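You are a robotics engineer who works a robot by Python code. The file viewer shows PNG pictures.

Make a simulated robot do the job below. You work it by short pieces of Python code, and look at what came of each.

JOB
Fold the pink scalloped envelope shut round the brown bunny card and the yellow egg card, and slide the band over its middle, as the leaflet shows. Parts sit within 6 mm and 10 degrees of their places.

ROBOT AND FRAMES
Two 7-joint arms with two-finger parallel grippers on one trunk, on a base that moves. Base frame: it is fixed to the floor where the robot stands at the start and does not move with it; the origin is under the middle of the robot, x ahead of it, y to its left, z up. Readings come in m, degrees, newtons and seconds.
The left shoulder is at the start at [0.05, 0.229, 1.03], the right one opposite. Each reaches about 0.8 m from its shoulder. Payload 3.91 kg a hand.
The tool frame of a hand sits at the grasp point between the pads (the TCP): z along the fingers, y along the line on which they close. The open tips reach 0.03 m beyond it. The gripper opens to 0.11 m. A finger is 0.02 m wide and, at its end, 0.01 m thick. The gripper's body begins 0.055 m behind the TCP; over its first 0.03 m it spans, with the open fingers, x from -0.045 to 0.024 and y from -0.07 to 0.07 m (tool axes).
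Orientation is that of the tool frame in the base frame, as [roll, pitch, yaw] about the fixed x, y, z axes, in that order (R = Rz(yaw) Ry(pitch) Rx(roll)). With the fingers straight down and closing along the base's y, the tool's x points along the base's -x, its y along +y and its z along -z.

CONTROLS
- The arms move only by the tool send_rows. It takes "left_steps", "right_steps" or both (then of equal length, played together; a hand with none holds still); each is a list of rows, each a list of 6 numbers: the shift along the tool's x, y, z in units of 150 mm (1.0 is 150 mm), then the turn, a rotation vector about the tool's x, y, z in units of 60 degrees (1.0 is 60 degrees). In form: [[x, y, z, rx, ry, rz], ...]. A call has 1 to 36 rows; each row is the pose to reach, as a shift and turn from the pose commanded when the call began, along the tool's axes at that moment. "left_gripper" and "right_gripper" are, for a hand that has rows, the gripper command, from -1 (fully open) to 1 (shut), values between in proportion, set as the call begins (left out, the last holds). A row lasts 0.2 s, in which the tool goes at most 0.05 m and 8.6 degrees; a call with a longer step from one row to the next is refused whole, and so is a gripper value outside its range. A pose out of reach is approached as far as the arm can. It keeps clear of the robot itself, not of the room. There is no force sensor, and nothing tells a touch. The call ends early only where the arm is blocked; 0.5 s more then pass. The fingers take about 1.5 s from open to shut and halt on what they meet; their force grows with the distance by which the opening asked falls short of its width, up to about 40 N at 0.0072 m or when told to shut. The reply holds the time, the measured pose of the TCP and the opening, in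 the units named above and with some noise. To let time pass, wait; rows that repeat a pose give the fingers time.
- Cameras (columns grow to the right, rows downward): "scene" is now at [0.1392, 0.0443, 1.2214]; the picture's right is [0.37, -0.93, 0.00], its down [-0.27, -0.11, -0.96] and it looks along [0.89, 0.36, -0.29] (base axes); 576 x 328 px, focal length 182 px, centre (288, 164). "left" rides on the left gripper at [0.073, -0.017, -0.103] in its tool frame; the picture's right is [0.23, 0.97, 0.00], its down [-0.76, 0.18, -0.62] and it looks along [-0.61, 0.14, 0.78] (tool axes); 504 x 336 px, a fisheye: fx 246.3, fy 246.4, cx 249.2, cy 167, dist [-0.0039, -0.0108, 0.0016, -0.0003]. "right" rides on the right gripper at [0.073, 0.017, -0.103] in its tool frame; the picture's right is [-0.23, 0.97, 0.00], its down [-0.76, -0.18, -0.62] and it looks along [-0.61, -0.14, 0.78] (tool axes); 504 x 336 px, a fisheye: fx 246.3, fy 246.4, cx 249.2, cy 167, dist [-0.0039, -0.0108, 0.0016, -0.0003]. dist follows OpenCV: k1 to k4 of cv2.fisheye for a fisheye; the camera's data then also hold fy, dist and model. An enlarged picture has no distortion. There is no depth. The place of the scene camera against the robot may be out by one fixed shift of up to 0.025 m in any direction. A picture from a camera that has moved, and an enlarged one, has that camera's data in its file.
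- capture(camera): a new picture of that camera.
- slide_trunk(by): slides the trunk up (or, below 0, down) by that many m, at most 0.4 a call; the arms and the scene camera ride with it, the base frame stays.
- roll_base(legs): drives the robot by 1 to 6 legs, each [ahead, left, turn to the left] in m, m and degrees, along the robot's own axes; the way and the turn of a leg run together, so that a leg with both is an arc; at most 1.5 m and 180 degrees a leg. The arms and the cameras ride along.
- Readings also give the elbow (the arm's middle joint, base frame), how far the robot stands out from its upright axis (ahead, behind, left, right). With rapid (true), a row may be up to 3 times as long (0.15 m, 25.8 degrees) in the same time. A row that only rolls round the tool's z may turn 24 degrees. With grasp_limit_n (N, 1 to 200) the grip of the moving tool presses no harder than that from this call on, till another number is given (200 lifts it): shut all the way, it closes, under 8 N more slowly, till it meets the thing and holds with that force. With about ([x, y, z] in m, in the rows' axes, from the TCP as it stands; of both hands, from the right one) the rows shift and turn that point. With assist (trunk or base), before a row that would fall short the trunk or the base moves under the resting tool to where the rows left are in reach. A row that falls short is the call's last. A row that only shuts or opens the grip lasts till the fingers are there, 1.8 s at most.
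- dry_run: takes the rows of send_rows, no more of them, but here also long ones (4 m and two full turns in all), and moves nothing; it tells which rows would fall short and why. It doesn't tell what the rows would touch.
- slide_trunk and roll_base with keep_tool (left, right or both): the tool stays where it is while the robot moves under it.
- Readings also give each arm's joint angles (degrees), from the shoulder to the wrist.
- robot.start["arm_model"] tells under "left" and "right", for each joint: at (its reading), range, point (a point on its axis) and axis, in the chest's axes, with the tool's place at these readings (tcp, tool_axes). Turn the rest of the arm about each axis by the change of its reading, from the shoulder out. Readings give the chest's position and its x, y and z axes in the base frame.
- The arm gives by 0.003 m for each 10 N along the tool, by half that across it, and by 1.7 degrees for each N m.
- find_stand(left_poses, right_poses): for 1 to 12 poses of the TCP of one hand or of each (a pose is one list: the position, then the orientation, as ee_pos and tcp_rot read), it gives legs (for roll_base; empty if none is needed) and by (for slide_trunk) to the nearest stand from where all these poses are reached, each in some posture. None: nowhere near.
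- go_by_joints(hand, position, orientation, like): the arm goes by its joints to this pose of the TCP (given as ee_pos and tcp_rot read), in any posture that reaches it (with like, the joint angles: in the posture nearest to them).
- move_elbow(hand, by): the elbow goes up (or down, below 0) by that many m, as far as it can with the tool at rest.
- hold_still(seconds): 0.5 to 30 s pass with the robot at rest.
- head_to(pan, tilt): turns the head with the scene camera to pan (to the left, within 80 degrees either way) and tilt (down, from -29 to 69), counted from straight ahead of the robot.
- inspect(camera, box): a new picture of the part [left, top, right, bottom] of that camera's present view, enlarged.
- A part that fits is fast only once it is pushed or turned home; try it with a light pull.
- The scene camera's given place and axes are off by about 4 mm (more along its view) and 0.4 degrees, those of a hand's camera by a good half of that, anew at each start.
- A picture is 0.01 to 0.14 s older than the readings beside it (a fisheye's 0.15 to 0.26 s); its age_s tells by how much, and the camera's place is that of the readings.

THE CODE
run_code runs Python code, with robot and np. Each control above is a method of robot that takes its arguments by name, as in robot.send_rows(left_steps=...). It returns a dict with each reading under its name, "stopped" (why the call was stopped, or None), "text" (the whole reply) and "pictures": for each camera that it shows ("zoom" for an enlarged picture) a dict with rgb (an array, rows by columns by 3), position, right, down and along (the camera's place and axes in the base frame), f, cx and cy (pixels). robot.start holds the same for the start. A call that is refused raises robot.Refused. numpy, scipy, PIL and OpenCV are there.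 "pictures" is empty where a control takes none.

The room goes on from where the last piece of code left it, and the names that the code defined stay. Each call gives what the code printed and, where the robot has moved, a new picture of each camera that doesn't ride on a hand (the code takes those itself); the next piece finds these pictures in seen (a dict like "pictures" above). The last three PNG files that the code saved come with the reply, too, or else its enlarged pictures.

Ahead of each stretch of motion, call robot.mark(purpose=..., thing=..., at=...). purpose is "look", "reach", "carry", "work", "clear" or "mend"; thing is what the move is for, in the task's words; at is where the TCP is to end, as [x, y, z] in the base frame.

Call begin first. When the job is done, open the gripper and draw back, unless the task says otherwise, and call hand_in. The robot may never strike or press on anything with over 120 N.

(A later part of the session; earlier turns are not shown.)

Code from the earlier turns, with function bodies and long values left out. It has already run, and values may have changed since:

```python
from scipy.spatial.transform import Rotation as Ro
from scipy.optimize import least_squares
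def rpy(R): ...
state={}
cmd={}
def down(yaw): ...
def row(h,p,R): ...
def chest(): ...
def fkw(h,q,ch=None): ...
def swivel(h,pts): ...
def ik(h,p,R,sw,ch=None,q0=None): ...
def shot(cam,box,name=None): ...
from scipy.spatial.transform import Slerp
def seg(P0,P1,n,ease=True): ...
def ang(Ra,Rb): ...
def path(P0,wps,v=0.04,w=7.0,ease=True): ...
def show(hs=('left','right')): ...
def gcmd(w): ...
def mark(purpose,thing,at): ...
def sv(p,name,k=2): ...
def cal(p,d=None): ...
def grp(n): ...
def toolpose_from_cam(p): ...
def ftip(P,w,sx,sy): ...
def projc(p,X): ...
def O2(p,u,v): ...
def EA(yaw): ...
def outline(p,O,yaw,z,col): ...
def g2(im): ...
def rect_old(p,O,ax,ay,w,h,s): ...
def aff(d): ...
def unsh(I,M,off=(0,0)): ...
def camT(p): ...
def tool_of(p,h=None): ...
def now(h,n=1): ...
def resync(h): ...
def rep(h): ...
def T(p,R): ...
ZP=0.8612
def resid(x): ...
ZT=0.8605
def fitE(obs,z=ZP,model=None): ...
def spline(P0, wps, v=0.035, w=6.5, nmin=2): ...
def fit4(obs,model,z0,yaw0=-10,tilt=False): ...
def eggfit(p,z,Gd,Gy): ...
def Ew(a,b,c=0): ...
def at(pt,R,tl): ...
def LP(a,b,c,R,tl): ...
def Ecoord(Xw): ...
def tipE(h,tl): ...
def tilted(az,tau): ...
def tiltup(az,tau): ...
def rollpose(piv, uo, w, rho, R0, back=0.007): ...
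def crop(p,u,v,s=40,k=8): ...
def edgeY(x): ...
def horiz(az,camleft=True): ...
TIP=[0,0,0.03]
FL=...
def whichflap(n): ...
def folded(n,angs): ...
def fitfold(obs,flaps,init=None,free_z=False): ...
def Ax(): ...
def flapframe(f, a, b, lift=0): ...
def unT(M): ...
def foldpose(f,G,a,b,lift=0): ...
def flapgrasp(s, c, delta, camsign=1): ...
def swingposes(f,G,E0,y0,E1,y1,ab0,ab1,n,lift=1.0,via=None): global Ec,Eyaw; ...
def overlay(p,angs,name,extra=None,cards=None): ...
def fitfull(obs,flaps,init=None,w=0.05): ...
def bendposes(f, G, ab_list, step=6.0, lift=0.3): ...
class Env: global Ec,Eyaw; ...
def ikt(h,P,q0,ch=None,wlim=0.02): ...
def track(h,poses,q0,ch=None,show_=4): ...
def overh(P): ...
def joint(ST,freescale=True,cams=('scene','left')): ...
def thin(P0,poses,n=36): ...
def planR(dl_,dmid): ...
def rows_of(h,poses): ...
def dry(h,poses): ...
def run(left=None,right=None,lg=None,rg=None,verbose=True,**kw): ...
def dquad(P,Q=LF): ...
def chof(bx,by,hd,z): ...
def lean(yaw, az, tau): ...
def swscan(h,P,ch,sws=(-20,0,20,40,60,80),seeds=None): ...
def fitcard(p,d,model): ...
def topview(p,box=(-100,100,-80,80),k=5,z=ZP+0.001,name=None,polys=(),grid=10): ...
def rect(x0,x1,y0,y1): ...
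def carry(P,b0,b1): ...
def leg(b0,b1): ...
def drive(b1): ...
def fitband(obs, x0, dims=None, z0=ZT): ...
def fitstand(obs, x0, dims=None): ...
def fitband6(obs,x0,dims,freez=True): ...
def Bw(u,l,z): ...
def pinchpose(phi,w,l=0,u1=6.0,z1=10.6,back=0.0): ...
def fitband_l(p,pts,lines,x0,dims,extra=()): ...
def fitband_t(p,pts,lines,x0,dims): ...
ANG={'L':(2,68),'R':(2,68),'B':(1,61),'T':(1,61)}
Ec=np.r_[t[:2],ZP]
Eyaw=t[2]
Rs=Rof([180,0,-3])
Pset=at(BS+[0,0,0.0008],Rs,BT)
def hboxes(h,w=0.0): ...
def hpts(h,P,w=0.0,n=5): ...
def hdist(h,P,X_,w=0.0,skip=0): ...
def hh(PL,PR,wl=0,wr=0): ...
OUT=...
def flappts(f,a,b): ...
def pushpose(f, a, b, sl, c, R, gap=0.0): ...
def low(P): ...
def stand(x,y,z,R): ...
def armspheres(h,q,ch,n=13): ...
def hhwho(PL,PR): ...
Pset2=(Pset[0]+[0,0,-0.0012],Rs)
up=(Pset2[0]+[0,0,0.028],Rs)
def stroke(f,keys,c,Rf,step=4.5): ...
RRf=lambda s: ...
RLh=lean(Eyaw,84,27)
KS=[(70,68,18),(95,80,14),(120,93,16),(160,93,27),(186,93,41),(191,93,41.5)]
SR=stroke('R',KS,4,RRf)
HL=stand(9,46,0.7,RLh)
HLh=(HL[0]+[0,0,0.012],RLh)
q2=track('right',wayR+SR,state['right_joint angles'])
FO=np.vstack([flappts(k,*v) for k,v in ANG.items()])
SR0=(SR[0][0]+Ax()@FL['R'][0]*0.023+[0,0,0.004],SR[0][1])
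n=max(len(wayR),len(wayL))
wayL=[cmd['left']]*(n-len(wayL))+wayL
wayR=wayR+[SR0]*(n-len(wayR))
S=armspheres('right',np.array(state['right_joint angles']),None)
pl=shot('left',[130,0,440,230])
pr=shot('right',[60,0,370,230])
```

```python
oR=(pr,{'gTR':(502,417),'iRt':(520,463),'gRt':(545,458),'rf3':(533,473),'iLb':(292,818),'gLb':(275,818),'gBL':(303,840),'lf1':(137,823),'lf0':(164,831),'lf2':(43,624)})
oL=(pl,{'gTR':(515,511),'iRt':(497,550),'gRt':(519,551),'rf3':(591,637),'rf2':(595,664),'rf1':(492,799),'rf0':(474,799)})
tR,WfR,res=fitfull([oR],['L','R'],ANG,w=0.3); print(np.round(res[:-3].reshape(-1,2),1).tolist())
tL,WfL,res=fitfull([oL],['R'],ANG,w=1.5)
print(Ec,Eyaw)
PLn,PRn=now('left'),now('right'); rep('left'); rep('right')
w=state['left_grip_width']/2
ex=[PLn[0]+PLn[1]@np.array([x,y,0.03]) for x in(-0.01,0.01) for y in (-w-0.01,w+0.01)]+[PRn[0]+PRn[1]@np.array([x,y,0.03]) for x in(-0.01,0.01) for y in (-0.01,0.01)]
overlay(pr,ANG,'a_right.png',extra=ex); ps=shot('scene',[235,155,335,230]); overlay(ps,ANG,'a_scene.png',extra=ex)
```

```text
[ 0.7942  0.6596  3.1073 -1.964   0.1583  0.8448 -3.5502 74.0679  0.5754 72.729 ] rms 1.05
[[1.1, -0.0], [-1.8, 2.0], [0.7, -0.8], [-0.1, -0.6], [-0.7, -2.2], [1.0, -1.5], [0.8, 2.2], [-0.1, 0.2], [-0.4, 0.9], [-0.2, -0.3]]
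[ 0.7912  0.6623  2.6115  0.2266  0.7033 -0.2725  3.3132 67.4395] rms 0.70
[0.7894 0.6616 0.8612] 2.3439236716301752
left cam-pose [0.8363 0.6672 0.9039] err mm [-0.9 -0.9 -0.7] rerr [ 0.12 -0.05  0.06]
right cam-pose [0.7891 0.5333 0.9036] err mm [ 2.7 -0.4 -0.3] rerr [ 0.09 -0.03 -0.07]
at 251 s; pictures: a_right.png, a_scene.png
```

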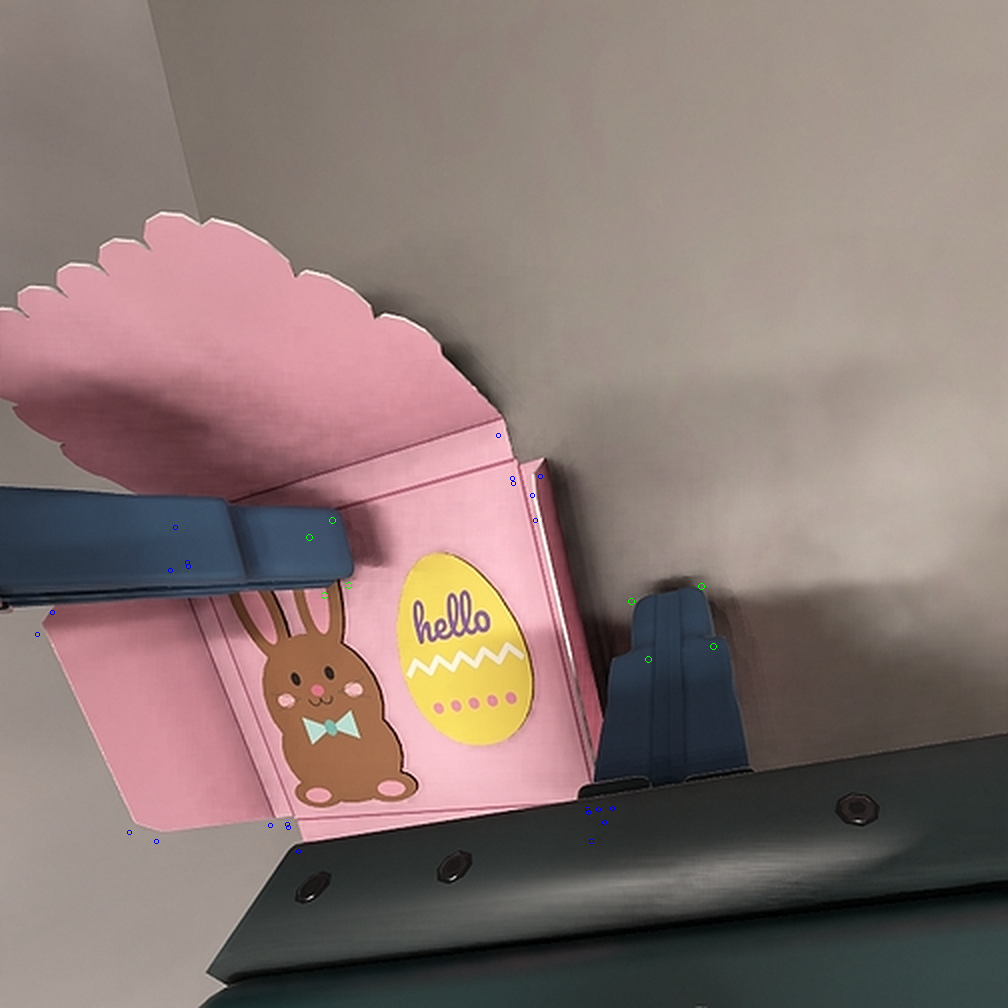

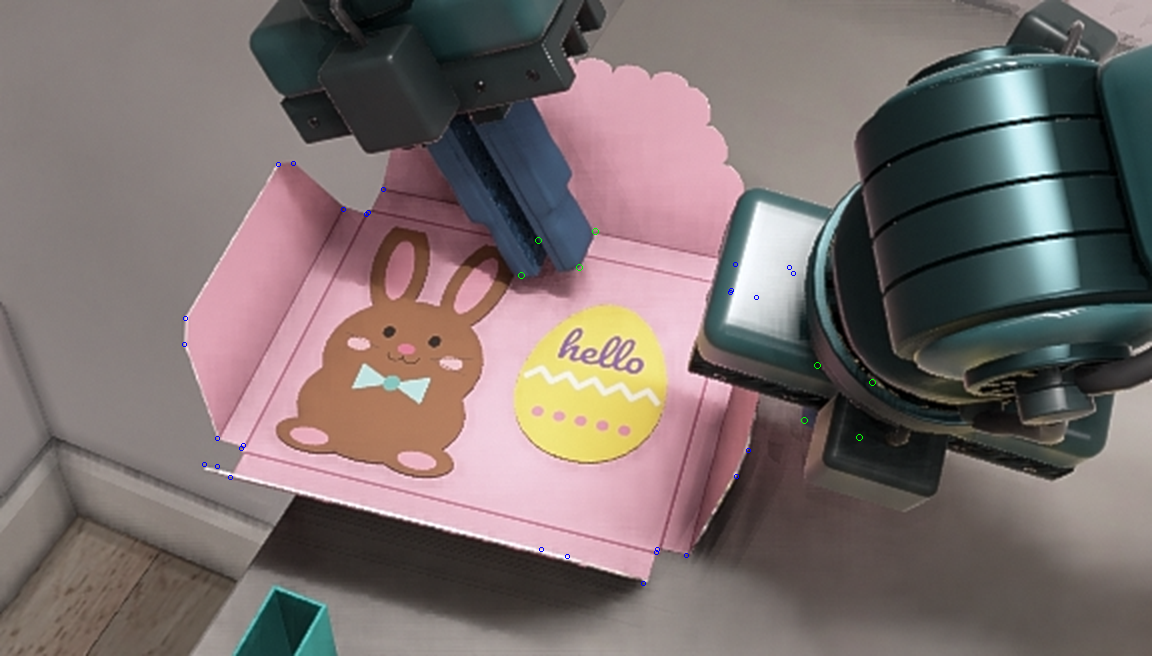

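```python
Ec=np.array([0.7910,0.6618,ZP]); Eyaw=2.6
HL=stand(9.5,45,-1.6,RLh)
mark('work','right side flap of the envelope (left hand holds the panel)',SR[-1][0])
run(left=path(cmd['left'],[HL],v=0.005),lg=0.001,grasp_limit_n=20)
SR=stroke('R',KS,4,RRf,step=4.2); k=int(round((146-70)/(121/(len(SR)-1)))); print(len(SR),k)
ap=path(cmd['right'],[SR[0]],v=0.008,ease=False)
run(right=ap+SR[1:k+1]+[SR[k]],rg=0.001,grasp_limit_n=20)
ANG2={**ANG,'R':(53,93)}
pl=shot('left',[230,90,370,210]); overlay(pl,ANG2,'a_left.png'); pr=shot('right',[160,40,320,200]); overlay(pr,ANG2,'a_right.png'); ps=shot('scene',[235,155,335,230]); overlay(ps,ANG2,'a_scene.png')
rep('left'); rep('right')
```

```text
t 251.9 chest [0.3266, 0.4767, 1.2059]
left p [0.8365 0.6681 0.8913] err mm [-1.3  0.2  1. ] rpy [153.3, 3.8, 1.4] rerr [ 0.05  0.02 -0.05] w 0.0 q [75.7, 33.9, -93.5, 72.0, -71.5, 64.9, 26.5] el [0.5921, 0.8929, 1.137]
30 18
t 256.3 chest [0.3265, 0.4776, 1.2056]
right p [0.7864 0.5814 0.9106] err mm [-0.8 -0.7  0.6] rpy [-164.0, -22.5, -0.7] rerr [-0.08 -0.21 -0.14] w 0.0 q [98.9, 5.1, -123.9, 96.4, -116.3, 45.6, 111.5] el [0.7111, 0.2793, 1.2409]
left cam-pose [0.8367 0.6672 0.8916] err mm [-1.1 -0.7  1.3] rerr [ 0.02 -0.14  0.1 ]
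right cam-pose [0.7866 0.582  0.909 ] err mm [-0.6 -0.2 -1. ] rerr [-0.04 -0.23 -0.19]
at 256 s; pictures: scene, a_left.png, a_right.png, a_scene.png
```

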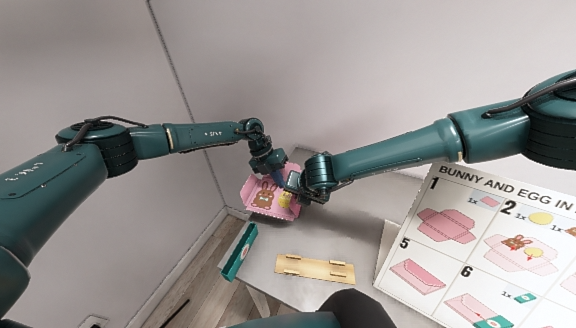

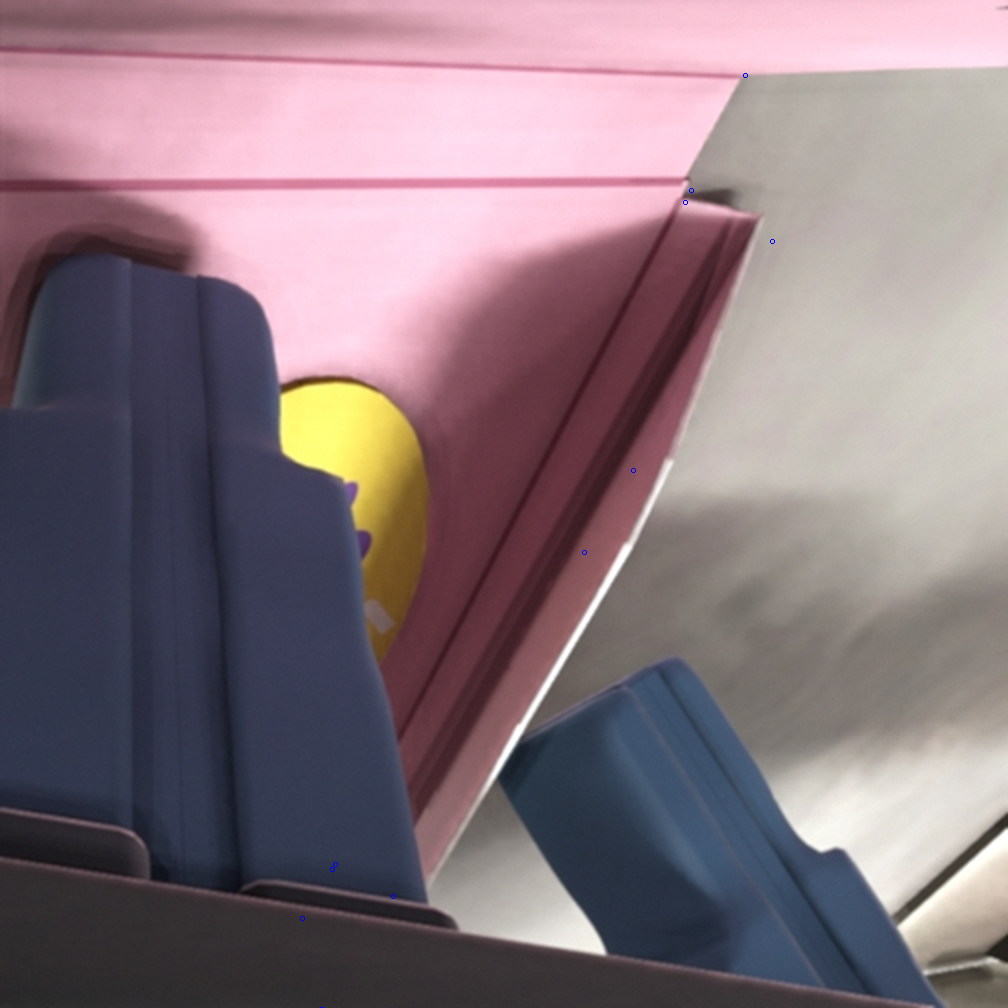

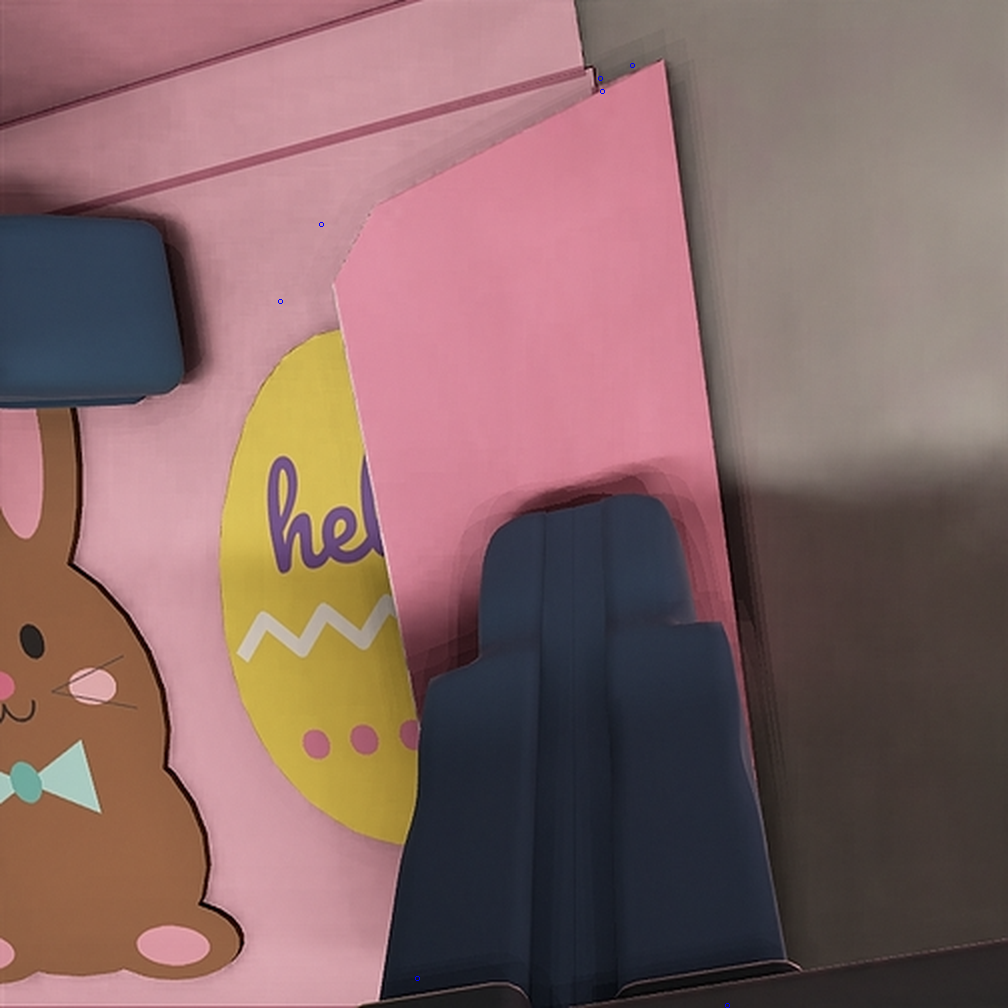

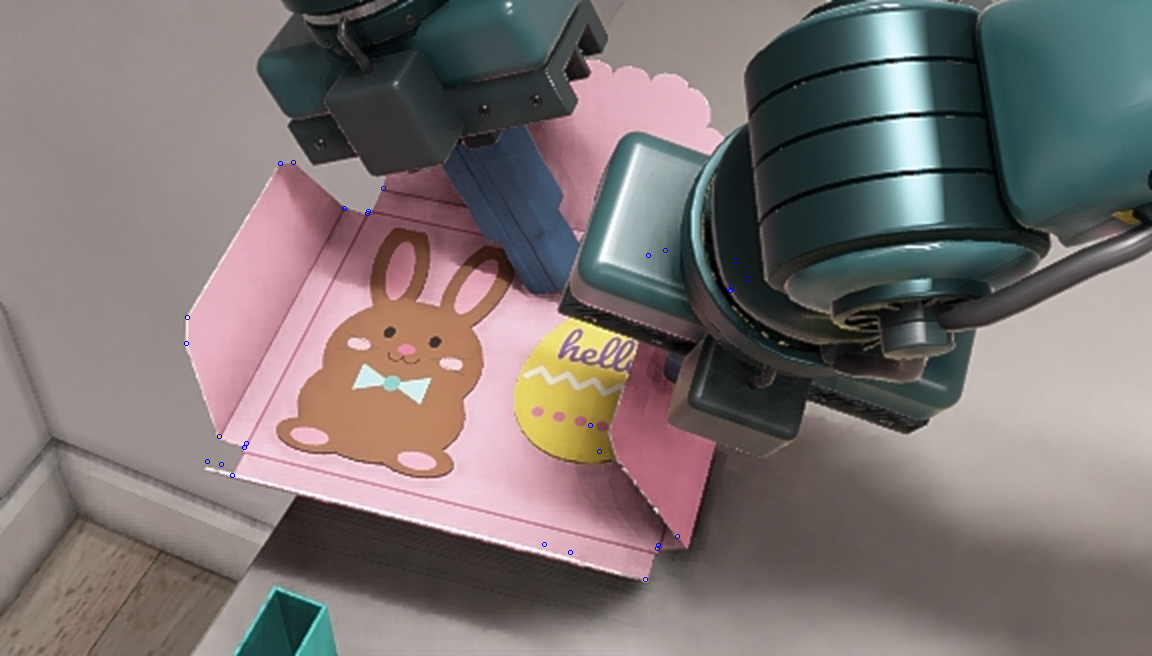

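```python
ps2=shot('scene',[277,195,307,225],'a_scene.png')
oL=(pl,{'gTR':(741,76),'iRt':(685,199),'gRt':(760,216),'rf3':(670,460),'rf2':(627,545)})
oR=(pr,{'gRt':(664,60),'iRt':(597,90),'rf3':(372,210),'rf2':(333,286),'TR':(594,67)})
oS=(ps,{'gRb':(688,549),'rf1':(611,432),'rf0':(616,459),'gBR':(646,582),'iLb':(244,447),'gLb':(218,439),'gTL':(383,189),'iLt':(367,214)})
def fitmulti(obs,flaps,init):
    # each camera gets its own small shift; crease angles are shared
    def f(t):
        angs={**ANG,**{k:t[2*i:2*i+2] for i,k in enumerate(flaps)}}; o=[]; j=2*len(flaps)
        for p,d in obs:
            s=t[j:j+4]; j+=4
            W_=np.array([folded(n,angs) for n in d])/1000@EA(Eyaw+s[3]).T+np.r_[Ec[:2],ZP]+s[:3]/1000
            o+=list((projc(p,W_)*2-0.5-np.array(list(d.values()),float)).ravel()/max(1.2,p['f']/p['rgb'].shape[0]*0+1.5))+list(s/[1.5,1.5,1.0,0.4])
        return np.array(o)
    s=least_squares(f,np.r_[np.ravel([init[k] for k in flaps]),np.zeros(4*len(obs))]); sd=np.sqrt(np.diag(np.linalg.pinv(s.jac.T@s.jac)))
    print({k:(np.round(s.x[2*i:2*i+2],1).tolist(),np.round(sd[2*i:2*i+2],1).tolist()) for i,k in enumerate(flaps)},'rms %.2f'%np.sqrt(np.mean(s.fun**2))); print(np.round(s.x[2*len(flaps):].reshape(-1,4),1))
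    return s.x
fitmulti([oL,oR,oS],['R'],{'R':(40,100)}); fitmulti([oL],['R'],{'R':(40,100)}); fitmulti([oR],['R'],{'R':(40,100)}); fitmulti([oS],['R'],{'R':(40,100)});
```

```text
{'R': ([19.3, 119.4], [1.1, 1.0])} rms 1.05
[[-0.2  0.6  0.3  0.3]
 [-0.1  0.2 -0.2  0.6]
 [-1.2 -0.3  0.7  0.1]]
{'R': ([17.9, 120.8], [1.8, 1.6])} rms 1.13
[[-0.1  0.9  0.6  0.3]]
{'R': ([19.8, 119.7], [1.7, 2.8])} rms 1.45
[[ 0.   0.3 -0.7  0.6]]
{'R': ([19.4, 119.4], [3.4, 3.6])} rms 0.50
[[-1.3 -0.3  0.7  0.1]]
at 256 s; pictures: a_scene.png
```

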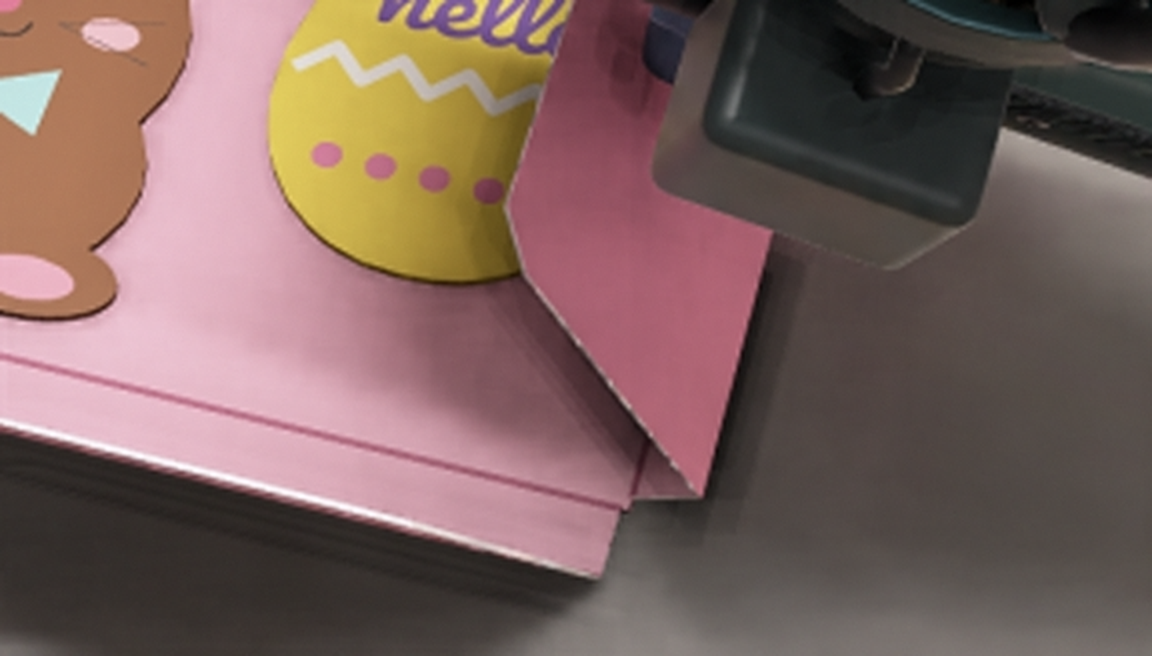

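```python
HLc=cmd['left']
F_=flapframe('R',0,90); print('crease dir in E',np.round(F_[:3,1]@EA(Eyaw),2))
OF={k:flappts(k,*ANG[k]) for k in 'LBT'}
res=[]
for c in (0,15,28):
  for dl_ in (10,20,30):
    for cs in (1,-1):
        G=flapgrasp(20,c,dl_,cs); out=[]
        for a,b in [(2,85),(80,40),(80,52),(108,35)]:
            P=foldpose('R',G,a,b); X_=hpts('right',P)
            out.append((round(hh(HLc,P)*1000),round(min(hdist('right',P,v) for v in OF.values())*1000),round((X_[len(X_)//7:,2].min()-ZT)*1000)))
        print(c,dl_,cs,'cam side y %.1f'%(P[1][:,0]@EA(Eyaw)[:,1]),'wrist y %.0f'%Ecoord(P[0]-P[1][:,2]*0.19)[1],out)
```

```text
crease dir in E [ 0.  1. -0.]
0 10 1 cam side y 1.0 wrist y -38 [(19, 57, 42), (0, 47, 38), (0, 40, 30), (0, 13, 17)]
0 10 -1 cam side y -1.0 wrist y -38 [(19, 61, 42), (0, 32, 38), (0, 10, 30), (0, 0, 17)]
0 20 1 cam side y 0.9 wrist y -75 [(34, 41, 39), (0, 31, 35), (0, 21, 27), (0, 9, 12)]
0 20 -1 cam side y -0.9 wrist y -75 [(34, 45, 39), (3, 20, 35), (0, 1, 27), (0, 0, 12)]
0 30 1 cam side y 0.9 wrist y -110 [(48, 25, 35), (0, 15, 32), (0, 2, 25), (0, 0, 6)]
0 30 -1 cam side y -0.9 wrist y -110 [(48, 32, 35), (17, 10, 32), (4, 2, 25), (4, 0, 6)]
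15 10 1 cam side y 1.0 wrist y -23 [(4, 52, 42), (0, 53, 38), (0, 45, 30), (0, 13, 17)]
15 10 -1 cam side y -1.0 wrist y -23 [(4, 52, 42), (0, 30, 38), (0, 8, 30), (0, 0, 17)]
15 20 1 cam side y 0.9 wrist y -60 [(19, 52, 39), (0, 45, 35), (0, 34, 27), (0, 13, 12)]
15 20 -1 cam side y -0.9 wrist y -60 [(19, 40, 39), (0, 15, 35), (0, 0, 27), (0, 0, 12)]
15 30 1 cam side y 0.9 wrist y -95 [(34, 36, 35), (0, 26, 32), (0, 12, 25), (0, 0, 6)]
15 30 -1 cam side y -0.9 wrist y -95 [(34, 24, 35), (13, 4, 32), (0, 0, 25), (0, 0, 6)]
28 10 1 cam side y 1.0 wrist y -10 [(0, 41, 42), (0, 42, 38), (0, 40, 30), (0, 13, 17)]
28 10 -1 cam side y -1.0 wrist y -10 [(0, 41, 42), (0, 32, 38), (0, 14, 30), (0, 4, 17)]
28 20 1 cam side y 0.9 wrist y -47 [(6, 42, 39), (0, 43, 35), (0, 41, 27), (0, 13, 12)]
28 20 -1 cam side y -0.9 wrist y -47 [(6, 37, 39), (0, 11, 35), (0, 0, 27), (0, 0, 12)]
28 30 1 cam side y 0.9 wrist y -82 [(21, 44, 35), (0, 35, 32), (0, 22, 25), (0, 9, 6)]
28 30 -1 cam side y -0.9 wrist y -82 [(21, 18, 35), (1, 0, 32), (0, 0, 25), (0, 0, 6)]
at 256 s; pictures: none, as the robot has not moved
```

```python
import inspect as _insp
names=[k for k,v in globals().items() if callable(v) and getattr(v,'__module__',None) in (None,'__main__','builtins',globals().get('__name__')) and hasattr(v,'__code__')]
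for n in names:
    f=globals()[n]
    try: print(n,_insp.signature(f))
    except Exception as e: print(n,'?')
print(ANG)
print(rep('left')); print(rep('right'))
```

```text
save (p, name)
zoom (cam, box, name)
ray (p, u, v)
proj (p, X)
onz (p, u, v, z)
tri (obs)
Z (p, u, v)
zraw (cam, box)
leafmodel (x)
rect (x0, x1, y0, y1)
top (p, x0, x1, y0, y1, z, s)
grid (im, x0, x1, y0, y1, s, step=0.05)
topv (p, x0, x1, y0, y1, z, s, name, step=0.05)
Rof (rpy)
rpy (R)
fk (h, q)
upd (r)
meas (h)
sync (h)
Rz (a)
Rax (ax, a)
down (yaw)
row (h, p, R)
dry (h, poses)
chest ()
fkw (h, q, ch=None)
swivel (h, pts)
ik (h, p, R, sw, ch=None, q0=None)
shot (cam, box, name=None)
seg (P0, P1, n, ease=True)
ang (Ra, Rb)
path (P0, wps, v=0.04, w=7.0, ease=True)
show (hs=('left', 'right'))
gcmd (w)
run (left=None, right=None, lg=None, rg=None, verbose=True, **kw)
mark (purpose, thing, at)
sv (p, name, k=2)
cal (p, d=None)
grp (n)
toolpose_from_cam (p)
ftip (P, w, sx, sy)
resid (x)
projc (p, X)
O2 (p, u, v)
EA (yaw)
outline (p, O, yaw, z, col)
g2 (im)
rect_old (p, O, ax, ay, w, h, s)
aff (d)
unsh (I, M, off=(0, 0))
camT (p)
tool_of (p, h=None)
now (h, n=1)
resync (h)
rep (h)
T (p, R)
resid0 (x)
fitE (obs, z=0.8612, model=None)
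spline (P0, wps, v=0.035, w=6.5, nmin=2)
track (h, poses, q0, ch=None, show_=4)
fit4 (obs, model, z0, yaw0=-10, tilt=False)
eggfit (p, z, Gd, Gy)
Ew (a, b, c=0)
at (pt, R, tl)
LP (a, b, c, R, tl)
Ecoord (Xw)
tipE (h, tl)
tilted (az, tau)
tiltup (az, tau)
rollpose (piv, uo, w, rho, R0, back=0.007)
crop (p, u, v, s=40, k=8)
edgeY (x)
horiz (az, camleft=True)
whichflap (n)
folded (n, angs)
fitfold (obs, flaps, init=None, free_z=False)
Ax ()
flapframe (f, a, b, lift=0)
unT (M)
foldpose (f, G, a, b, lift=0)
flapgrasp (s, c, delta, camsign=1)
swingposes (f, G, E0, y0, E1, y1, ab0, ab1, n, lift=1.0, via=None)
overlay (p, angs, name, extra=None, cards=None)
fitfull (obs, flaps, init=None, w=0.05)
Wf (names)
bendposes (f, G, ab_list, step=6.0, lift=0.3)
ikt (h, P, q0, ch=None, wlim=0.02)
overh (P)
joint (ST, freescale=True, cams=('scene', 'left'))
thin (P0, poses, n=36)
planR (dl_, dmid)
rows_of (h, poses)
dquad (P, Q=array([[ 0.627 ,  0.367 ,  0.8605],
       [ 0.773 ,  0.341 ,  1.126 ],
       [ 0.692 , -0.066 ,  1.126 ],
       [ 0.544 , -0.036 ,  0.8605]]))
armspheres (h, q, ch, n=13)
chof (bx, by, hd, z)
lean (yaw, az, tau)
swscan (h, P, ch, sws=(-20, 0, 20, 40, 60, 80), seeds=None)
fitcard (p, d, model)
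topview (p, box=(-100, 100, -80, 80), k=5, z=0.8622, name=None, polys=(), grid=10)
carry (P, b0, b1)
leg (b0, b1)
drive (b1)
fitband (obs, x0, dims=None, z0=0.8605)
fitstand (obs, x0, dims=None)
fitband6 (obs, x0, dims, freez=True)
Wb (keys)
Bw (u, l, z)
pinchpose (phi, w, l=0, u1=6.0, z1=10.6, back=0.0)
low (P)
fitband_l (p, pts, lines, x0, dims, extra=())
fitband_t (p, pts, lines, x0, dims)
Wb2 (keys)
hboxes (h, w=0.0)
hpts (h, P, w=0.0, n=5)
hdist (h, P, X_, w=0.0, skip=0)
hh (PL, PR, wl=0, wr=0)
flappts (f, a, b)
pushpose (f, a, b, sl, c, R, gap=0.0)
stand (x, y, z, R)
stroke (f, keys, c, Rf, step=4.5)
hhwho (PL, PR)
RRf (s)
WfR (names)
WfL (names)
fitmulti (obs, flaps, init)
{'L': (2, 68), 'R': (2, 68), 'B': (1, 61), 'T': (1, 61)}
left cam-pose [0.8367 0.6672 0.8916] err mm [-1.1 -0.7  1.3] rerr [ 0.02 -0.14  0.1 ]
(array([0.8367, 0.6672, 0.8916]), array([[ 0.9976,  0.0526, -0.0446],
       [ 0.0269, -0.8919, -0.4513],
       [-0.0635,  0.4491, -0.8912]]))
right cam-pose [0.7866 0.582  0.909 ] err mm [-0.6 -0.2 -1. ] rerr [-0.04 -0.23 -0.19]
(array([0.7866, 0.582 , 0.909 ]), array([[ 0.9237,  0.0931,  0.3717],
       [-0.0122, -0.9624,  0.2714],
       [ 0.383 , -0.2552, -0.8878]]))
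at 256 s; pictures: none, as the robot has not moved
```

```python
r=robot.capture(camera='scene'); ps=r['pictures']['scene']; sv(ps,'s0.png',2)
pl=shot('left',[230,90,370,210],'l0.png'); pr=shot('right',[160,40,320,200],'r0.png')
import dis
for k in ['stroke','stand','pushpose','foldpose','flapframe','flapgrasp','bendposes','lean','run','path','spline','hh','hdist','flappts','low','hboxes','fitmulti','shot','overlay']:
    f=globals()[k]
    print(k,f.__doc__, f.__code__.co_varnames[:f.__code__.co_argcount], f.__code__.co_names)
print(KS); print(len(SR))
```

```text
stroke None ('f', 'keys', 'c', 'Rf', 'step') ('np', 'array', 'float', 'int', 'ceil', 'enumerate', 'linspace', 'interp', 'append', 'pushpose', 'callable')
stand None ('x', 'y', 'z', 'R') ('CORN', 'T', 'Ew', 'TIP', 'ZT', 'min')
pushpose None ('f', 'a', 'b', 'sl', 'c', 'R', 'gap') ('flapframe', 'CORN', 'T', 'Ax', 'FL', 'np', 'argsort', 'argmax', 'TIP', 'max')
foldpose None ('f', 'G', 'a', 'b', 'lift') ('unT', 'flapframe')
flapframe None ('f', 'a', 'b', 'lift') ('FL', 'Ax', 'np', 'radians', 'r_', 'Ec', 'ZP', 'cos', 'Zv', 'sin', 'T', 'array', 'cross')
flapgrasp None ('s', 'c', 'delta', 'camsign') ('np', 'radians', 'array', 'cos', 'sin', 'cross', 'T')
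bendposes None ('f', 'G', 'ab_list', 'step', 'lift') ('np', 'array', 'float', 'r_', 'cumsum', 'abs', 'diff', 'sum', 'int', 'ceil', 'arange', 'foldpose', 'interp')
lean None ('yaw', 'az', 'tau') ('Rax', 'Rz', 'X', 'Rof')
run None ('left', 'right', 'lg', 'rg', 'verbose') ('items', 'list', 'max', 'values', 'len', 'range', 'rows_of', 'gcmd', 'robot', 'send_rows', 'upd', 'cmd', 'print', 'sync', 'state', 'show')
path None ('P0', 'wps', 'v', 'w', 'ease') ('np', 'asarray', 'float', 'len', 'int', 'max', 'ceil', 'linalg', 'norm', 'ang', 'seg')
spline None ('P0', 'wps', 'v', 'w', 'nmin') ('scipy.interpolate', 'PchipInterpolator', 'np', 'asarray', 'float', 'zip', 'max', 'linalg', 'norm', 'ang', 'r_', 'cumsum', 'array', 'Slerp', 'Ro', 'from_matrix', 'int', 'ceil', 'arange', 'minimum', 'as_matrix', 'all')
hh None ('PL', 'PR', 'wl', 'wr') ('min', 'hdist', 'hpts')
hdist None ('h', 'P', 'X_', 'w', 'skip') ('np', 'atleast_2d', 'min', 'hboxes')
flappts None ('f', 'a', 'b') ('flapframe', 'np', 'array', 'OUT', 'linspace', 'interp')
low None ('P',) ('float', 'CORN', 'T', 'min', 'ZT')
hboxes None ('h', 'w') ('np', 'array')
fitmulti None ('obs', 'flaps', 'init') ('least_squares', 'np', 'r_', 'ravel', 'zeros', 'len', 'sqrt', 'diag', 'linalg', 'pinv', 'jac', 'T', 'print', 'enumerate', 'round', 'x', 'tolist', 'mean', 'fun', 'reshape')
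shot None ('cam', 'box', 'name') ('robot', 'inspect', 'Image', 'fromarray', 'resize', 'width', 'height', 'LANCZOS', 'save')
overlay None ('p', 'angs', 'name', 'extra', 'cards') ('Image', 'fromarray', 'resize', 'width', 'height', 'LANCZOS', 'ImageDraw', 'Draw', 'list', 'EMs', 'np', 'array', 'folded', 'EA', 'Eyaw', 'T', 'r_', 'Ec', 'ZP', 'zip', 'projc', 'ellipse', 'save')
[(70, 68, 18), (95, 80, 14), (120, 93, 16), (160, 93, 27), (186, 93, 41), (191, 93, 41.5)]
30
at 256 s; pictures: s0.png, l0.png, r0.png
```

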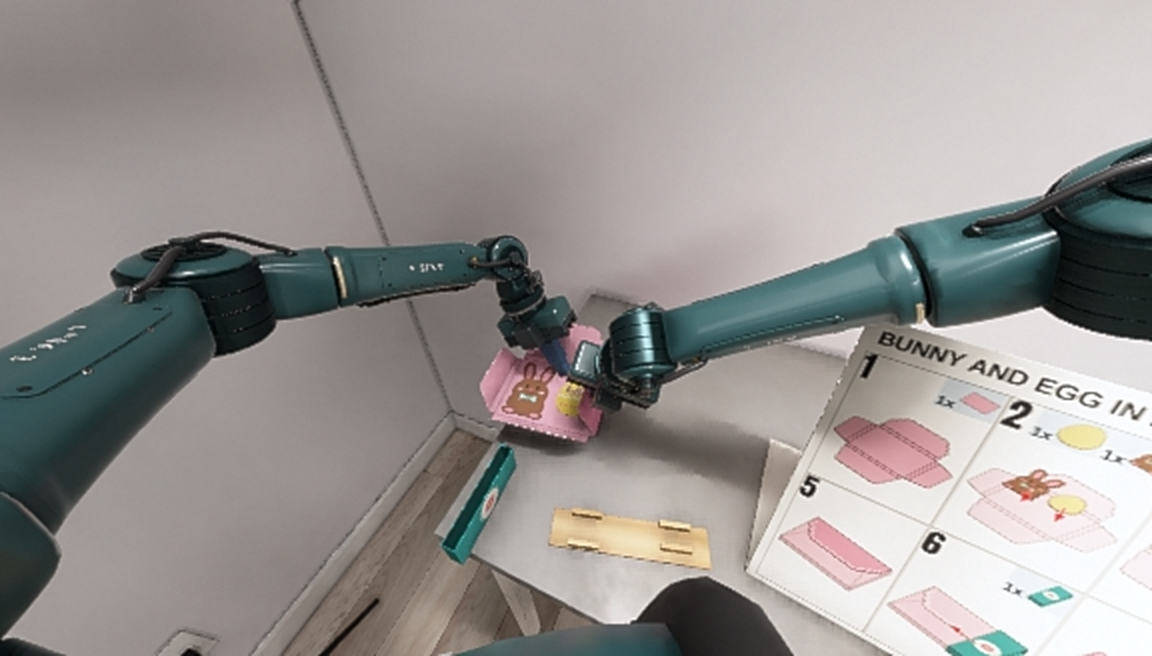

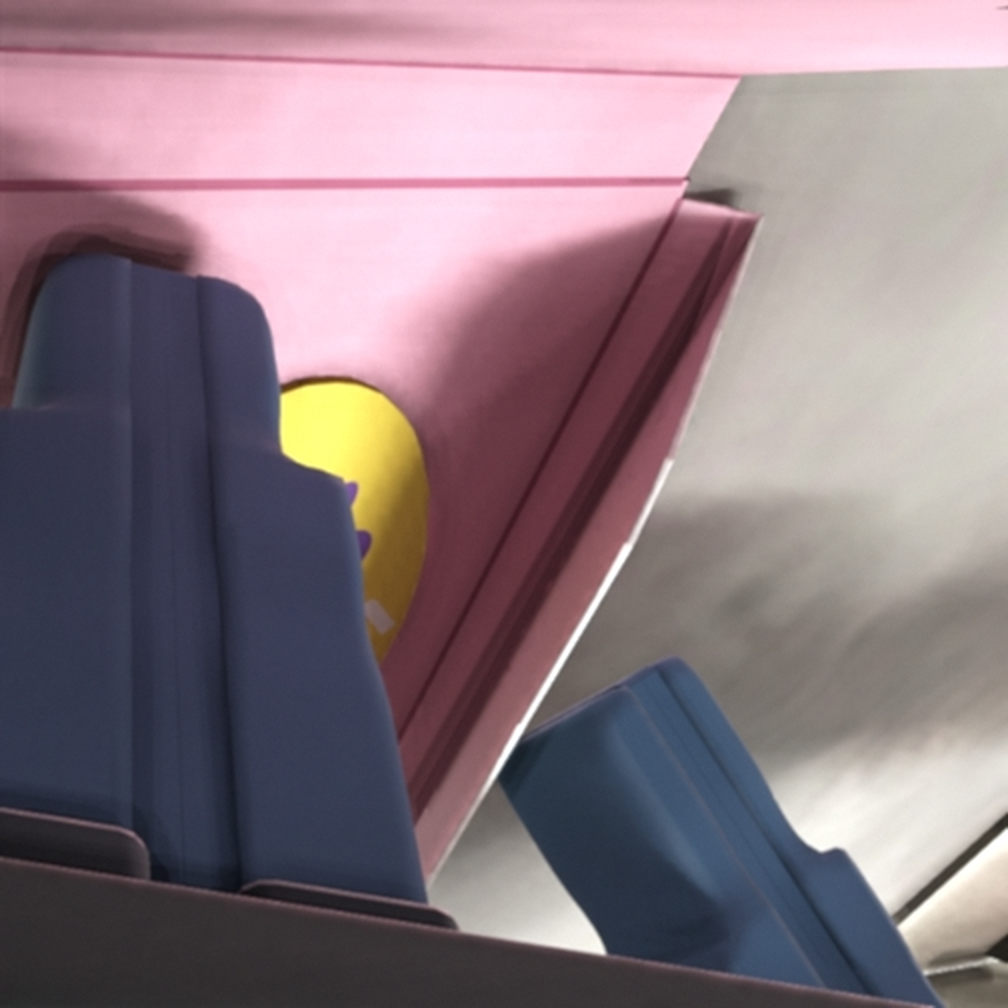

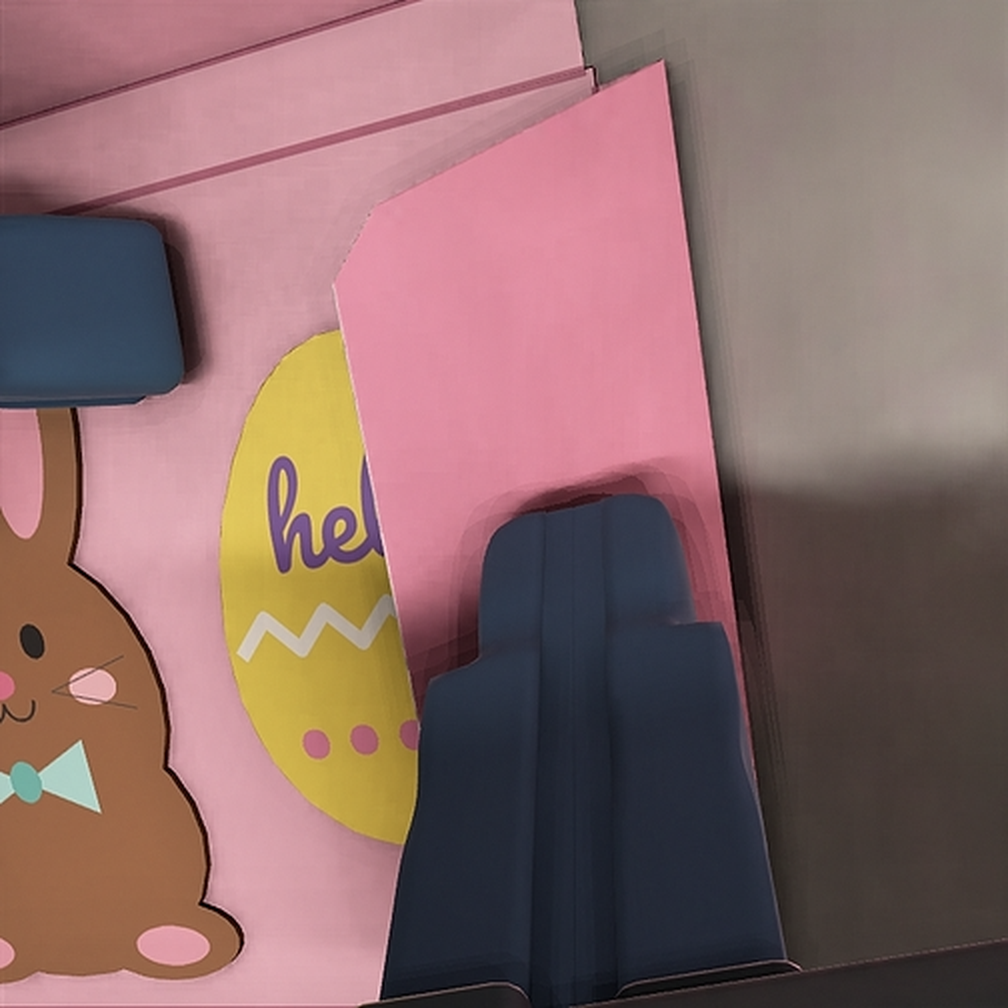

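```python
HLc=cmd['left']
print('holder',Ecoord(HLc[0]),rpy(HLc[1]))
G=flapgrasp(20,0,30,1); P=foldpose('R',G,2,85,0)
print(G.round(4)); print(Ecoord(P[0]),rpy(P[1]), 'tip',Ecoord(P[0]+P[1]@TIP), TIP)
print('right now tip',Ecoord(cmd['right'][0]+cmd['right'][1]@TIP),rpy(cmd['right'][1]))
print(hboxes('right'))
print(FL, OUT)
oth=lambda skip,an: np.vstack([flappts(f,*an[f]) for f in 'LRBT' if f!=skip])
for c in (0,-10,-20,-30,10,20):
  for dl in (-40,-30,-20,20,30,40):
    out=[]
    for ab in ((2,85),(65,50),(70,50),(80,50)):
        G=flapgrasp(20,c,dl,1); P=foldpose('R',G,*ab,0)
        if rpy(P[1])[1]>0: break
        out.append('%5.1f/%5.1f'%(hh(HLc,P)*1000,hdist('right',P,oth('R',ANG))*1000))
    if out: print(c,dl,out, np.round(rpy(P[1]),1), Ecoord(P[0]+P[1]@TIP).round(1))
```

```text
holder [-3.9666 47.0366 29.7658] [153.2459   3.7774   1.4453]
[[ 0.5    0.    -0.866  0.046]
 [ 0.866  0.     0.5   -0.015]
 [ 0.    -1.     0.     0.   ]
 [ 0.     0.     0.     1.   ]]
[ 87.4004 -15.      46.6667] [-176.537   -29.9547    0.8693] tip [86.0406 -0.     20.7216] [0, 0, 0.03]
right now tip [71.7076  4.     22.7874] [-163.9173  -22.2864   -0.588 ]
[[-0.01   0.01  -0.01   0.01   0.005  0.03 ]
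 [-0.012  0.012 -0.018  0.018 -0.055  0.005]
 [-0.024  0.024 -0.066  0.066 -0.105 -0.055]
 [-0.048 -0.02  -0.02   0.02  -0.095 -0.055]
 [-0.045  0.045 -0.045  0.045 -0.15  -0.105]
 [-0.06   0.06  -0.06   0.06  -0.24  -0.15 ]
 [ 0.058  0.102 -0.003  0.041 -0.134 -0.09 ]]
{'R': (array([1., 0., 0.]), 75, 10), 'L': (array([-1.,  0.,  0.]), 75, 10), 'B': (array([ 0., -1.,  0.]), 59, 12.1), 'T': (array([0., 1., 0.]), 59, 13.2)} {'L': [(0, 57.6), (36, 46), (42, 39)], 'R': [(0, 57.6), (36, 46), (42, 39)], 'B': [(0, 73.7), (66, 57.8), (72, 51)], 'T': [(0, 73.7), (28, 72), (48, 62), (62, 53), (69, 40)]}
0 20 [' 34.2/ 40.7', '  0.8/ 33.2', '  0.0/ 30.9', '  0.0/ 24.3'] [138.2 -15.2  15.8] [63.9  0.  25.6]
0 30 [' 47.9/ 24.6', '  7.8/ 17.6', '  0.0/ 15.2', '  0.0/  5.7'] [135.9 -22.5  23. ] [63.9 -0.  25.6]
0 40 [' 55.1/ 11.7', ' 19.6/  1.0', ' 11.4/  0.0', '  9.2/  0.0'] [132.4 -29.5  30.9] [63.9 -0.  25.6]
-10 20 [' 44.2/ 34.7', '  1.1/ 24.2', '  0.0/ 22.2', '  0.0/ 17.4'] [138.2 -15.2  15.8] [ 63.9 -10.   25.6]
-10 30 [' 53.7/ 19.3', '  7.8/  9.8', '  0.0/  7.4', '  0.0/  1.6'] [135.9 -22.5  23. ] [ 63.9 -10.   25.6]
-10 40 [' 62.7/  9.4', ' 26.8/  0.0', ' 20.6/  0.0', ' 19.2/  0.0'] [132.4 -29.5  30.9] [ 63.9 -10.   25.6]
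-20 20 [' 51.6/ 29.9', '  4.2/ 16.4', '  0.0/ 13.5', '  0.0/  8.5'] [138.2 -15.2  15.8] [ 63.9 -20.   25.6]
-20 30 [' 60.7/ 18.5', ' 11.3/  1.2', '  6.5/  0.0', '  1.7/  0.0'] [135.9 -22.5  23. ] [ 63.9 -20.   25.6]
-20 40 [' 70.8/ 11.7', ' 34.2/  0.0', ' 30.3/  0.0', ' 29.1/  0.0'] [132.4 -29.5  30.9] [ 63.9 -20.   25.6]
-30 20 [' 57.9/ 27.9', '  7.9/ 12.5', '  0.0/  8.3', '  0.0/  0.1'] [138.2 -15.2  15.8] [ 63.9 -30.   25.6]
-30 30 [' 68.4/ 20.8', ' 18.5/  5.4', ' 13.7/  1.2', ' 11.7/  0.0'] [135.9 -22.5  23. ] [ 63.9 -30.   25.6]
-30 40 [' 79.4/  8.3', ' 41.7/  0.0', ' 40.1/  0.0', ' 37.0/  0.0'] [132.4 -29.5  30.9] [ 63.9 -30.   25.6]
10 20 [' 24.2/ 47.8', '  0.0/ 42.0', '  0.0/ 39.8', '  0.0/ 31.9'] [138.2 -15.2  15.8] [63.9 10.  25.6]
10 30 [' 39.3/ 32.2', '  7.7/ 26.0', '  0.0/ 23.4', '  0.0/  9.7'] [135.9 -22.5  23. ] [63.9 10.  25.6]
10 40 [' 48.5/ 17.6', ' 13.0/  8.5', '  6.0/  5.6', '  0.0/  0.0'] [132.4 -29.5  30.9] [63.9 10.  25.6]
20 20 [' 14.2/ 49.2', '  0.0/ 50.0', '  0.0/ 48.5', '  0.0/ 40.6'] [138.2 -15.2  15.8] [63.9 20.  25.6]
20 30 [' 29.3/ 40.5', '  2.8/ 34.5', '  0.0/ 28.9', '  0.0/ 17.7'] [135.9 -22.5  23. ] [63.9 20.  25.6]
20 40 [' 43.2/ 24.4', '  8.3/ 12.5', '  2.3/  6.2', '  0.0/  0.0'] [132.4 -29.5  30.9] [63.9 20.  25.6]
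at 256 s; pictures: none, as the robot has not moved
```

```python
AN=dict(ANG); AN['R']=(2,85)
for az,tau in ((84,27),(84,32),(65,30),(50,30),(40,30)):
  Rh=lean(Eyaw,az,tau); H=stand(9.5,45,0,Rh)
  print('holder',az,tau,'flap clr',{f:round(hdist('left',H,flappts(f,*AN[f]))*1000,1) for f in 'LRBT'})
  for c,dl in ((0,20),(0,25),(-10,25),(0,30),(-10,30),(-20,25)):
    out=[]
    for ab in ((75,30),(75,35),(75,42),(75,50)):
        G=flapgrasp(20,c,dl,1); P=foldpose('R',G,*ab,0)
        out.append('%5.1f/%5.1f'%(hh(H,P)*1000,hdist('right',P,oth('R',ANG))*1000))
    print('   ',c,dl,out)
```

```text
holder 84 27 flap clr {'L': np.float64(16.1), 'R': np.float64(66.7), 'B': np.float64(99.9), 'T': np.float64(17.3)}
    0 20 ['  3.8/ 37.5', '  3.4/ 35.5', '  0.0/ 32.8', '  0.0/ 28.7']
    0 25 [' 17.6/ 29.8', ' 13.9/ 27.8', '  0.0/ 25.2', '  0.0/ 20.8']
    -10 25 [' 27.6/ 21.8', ' 16.0/ 19.1', '  0.0/ 16.2', '  0.0/ 12.3']
    0 30 [' 25.1/ 22.2', ' 18.5/ 20.1', '  0.0/ 17.0', '  0.0/ 12.2']
    -10 30 [' 33.7/ 13.6', ' 22.8/ 11.6', '  0.0/  8.5', '  0.0/  4.6']
    -20 25 [' 31.2/ 16.3', ' 19.2/ 12.5', '  0.0/  7.6', '  0.0/  4.0']
holder 84 32 flap clr {'L': np.float64(8.6), 'R': np.float64(67.1), 'B': np.float64(98.8), 'T': np.float64(17.3)}
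    0 20 ['  6.4/ 37.5', '  5.7/ 35.5', '  4.0/ 32.8', '  0.0/ 28.7']
    0 25 [' 19.8/ 29.8', ' 18.5/ 27.8', '  4.7/ 25.2', '  0.0/ 20.8']
    -10 25 [' 29.4/ 21.8', ' 25.8/ 19.1', '  6.2/ 16.2', '  0.0/ 12.3']
    0 30 [' 26.8/ 22.2', ' 26.2/ 20.1', '  9.6/ 17.0', '  0.3/ 12.2']
    -10 30 [' 36.6/ 13.6', ' 30.5/ 11.6', ' 14.6/  8.5', '  0.8/  4.6']
    -20 25 [' 39.2/ 16.3', ' 28.2/ 12.5', ' 13.0/  7.6', '  0.9/  4.0']
holder 65 30 flap clr {'L': np.float64(18.7), 'R': np.float64(66.3), 'B': np.float64(105.9), 'T': np.float64(15.0)}
    0 20 [' 25.6/ 37.5', ' 13.4/ 35.5', '  4.3/ 32.8', '  0.0/ 28.7']
    0 25 [' 32.4/ 29.8', ' 21.4/ 27.8', '  9.3/ 25.2', '  0.0/ 20.8']
    -10 25 [' 38.0/ 21.8', ' 28.9/ 19.1', ' 12.9/ 16.2', '  2.8/ 12.3']
    0 30 [' 40.9/ 22.2', ' 32.0/ 20.1', ' 14.6/ 17.0', '  6.8/ 12.2']
    -10 30 [' 48.6/ 13.6', ' 37.9/ 11.6', ' 21.5/  8.5', ' 16.5/  4.6']
    -20 25 [' 45.1/ 16.3', ' 35.3/ 12.5', ' 18.4/  7.6', ' 12.7/  4.0']
holder 50 30 flap clr {'L': np.float64(28.9), 'R': np.float64(65.8), 'B': np.float64(106.2), 'T': np.float64(8.0)}
    0 20 [' 26.4/ 37.5', ' 16.0/ 35.5', '  1.6/ 32.8', '  0.0/ 28.7']
    0 25 [' 37.6/ 29.8', ' 25.0/ 27.8', ' 11.5/ 25.2', '  8.6/ 20.8']
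    -10 25 [' 42.4/ 21.8', ' 30.5/ 19.1', ' 20.9/ 16.2', ' 16.3/ 12.3']
    0 30 [' 45.0/ 22.2', ' 33.7/ 20.1', ' 25.1/ 17.0', ' 20.7/ 12.2']
    -10 30 [' 50.9/ 13.6', ' 41.3/ 11.6', ' 34.6/  8.5', ' 28.9/  4.6']
    -20 25 [' 47.9/ 16.3', ' 37.8/ 12.5', ' 30.5/  7.6', ' 24.5/  4.0']
holder 40 30 flap clr {'L': np.float64(37.2), 'R': np.float64(65.6), 'B': np.float64(106.5), 'T': np.float64(4.5)}
    0 20 [' 26.9/ 37.5', ' 15.0/ 35.5', '  7.0/ 32.8', '  3.5/ 28.7']
    0 25 [' 35.1/ 29.8', ' 25.2/ 27.8', ' 20.6/ 25.2', ' 15.7/ 20.8']
    -10 25 [' 41.4/ 21.8', ' 33.5/ 19.1', ' 29.8/ 16.2', ' 23.3/ 12.3']
    0 30 [' 44.9/ 22.2', ' 37.6/ 20.1', ' 34.0/ 17.0', ' 27.6/ 12.2']
    -10 30 [' 52.5/ 13.6', ' 46.4/ 11.6', ' 42.6/  8.5', ' 36.4/  4.6']
    -20 25 [' 48.9/ 16.3', ' 42.4/ 12.5', ' 38.7/  7.6', ' 32.2/  4.0']
at 256 s; pictures: none, as the robot has not moved
```

```python
def give(R,F):
    F=np.asarray(F,float); z=R[:,2]
    return 0.00015*F+0.00015*(z@F)*z
def pressed(P,F): return (P[0]+give(P[1],F),P[1])
HL20=pressed(cmd['left'],[0,0,-15])
GR=flapgrasp(20,-5,30,1)
Pg=foldpose('R',GR,2,85,0)
Pabove=(Pg[0]+np.array([0,0,0.038]),Pg[1])
R0=cmd['right'][1]
Rmid=Slerp([0,1],Ro.from_matrix([R0,Pg[1]]))([0.5]).as_matrix()[0]
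wps=[at(Ew(90,2,27),Rmid,TIP), at(Ew(99,-2,42),Pg[1],TIP), at(Ew(96,-4,56),Pg[1],TIP), Pabove]
PRs=spline(cmd['right'],wps,v=0.010,w=4)
for P in PRs: print(Ecoord(P[0]+P[1]@TIP).round(1), round(hdist('right',P,flappts('R',2,85))*1000,1), round(hdist('right',P,oth('R',ANG))*1000,1), round(hh(HL20,P)*1000,1))
PLs=seg(cmd['left'],HL20,5)
print(dry('right',PRs))
print(state.keys())
```

```text
[79.3  3.5 23.4] 0.0 41.6 41.5
[87.9  2.4 25.9] 0.0 41.8 45.3
[94.6  0.4 31.7] 0.0 42.5 50.1
[99.  -2.  41.9] 1.8 45.5 55.1
[97.4 -3.5 52.7] 5.6 51.8 58.3
[93.3 -4.5 57.5] 10.2 53.1 55.9
[86.  -5.  58.7] 11.0 51.0 51.1
every row is in reach
dict_keys(['stopped', 't', 'left_ee_pos', 'left_tcp_rot', 'left_grip_width', 'left_joint angles', 'left_elbow', 'right_ee_pos', 'right_tcp_rot', 'right_grip_width', 'right_joint angles', 'right_elbow', 'trunk travel left (down, up)', 'robot x, y, heading', 'stands out', 'chest position', 'chest axes', 'head pan, tilt', "right joints allow a turn about the tool's z of", "left joints allow a turn about the tool's z of", 'stopped in leg 1'])
at 256 s; pictures: scene
```

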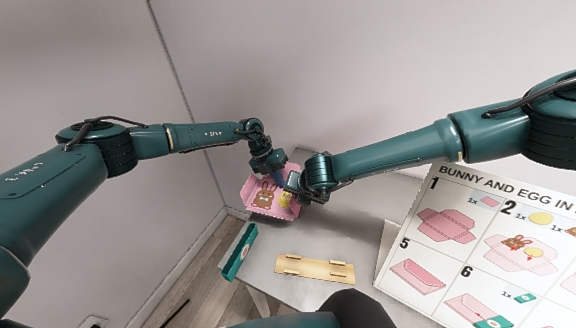

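```python
PB=bendposes('R',GR,[(2,85),(20,85),(55,52),(75,35)],step=8,lift=0.0)
allp=PRs+[Pg]+PB
q0=np.array(state['right_joint angles'],float)
res=track('right',allp,q0)
print(type(res), len(res) if res is not None else None)
```

```text
max err 0.0 at 11/12 margins [67.  7. 23. 43. 45. 32. 55.] end [  94.  -16. -121.   77. -107.   83.   97.]
<class 'numpy.ndarray'> 12
at 256 s; pictures: none, as the robot has not moved
```

```python
ch=chest()
def leafclr(q,ch=None,h='right'):
    ch=ch or chest()
    S=armspheres(h,q,ch)
    if isinstance(S,tuple): pts,rad=S
    else:
        S=np.array([np.r_[s[0],s[1]] if len(s)==2 else s for s in S]); pts,rad=S[:,:3],S[:,3]
    return min(dquad(p)-r_ for p,r_ in zip(pts,rad))
print(leafclr(q0))
for q in res: print(np.round(q), round(leafclr(q),3))
```

```text
[0.0429]
Traceback (most recent call last):
  File "code183", line 11, in <module>
    for q in res: print(np.round(q), round(leafclr(q),3))
                                     ~~~~~^^^^^^^^^^^^^^
TypeError: type numpy.ndarray doesn't define __round__ method
at 256 s; pictures: none, as the robot has not moved
```

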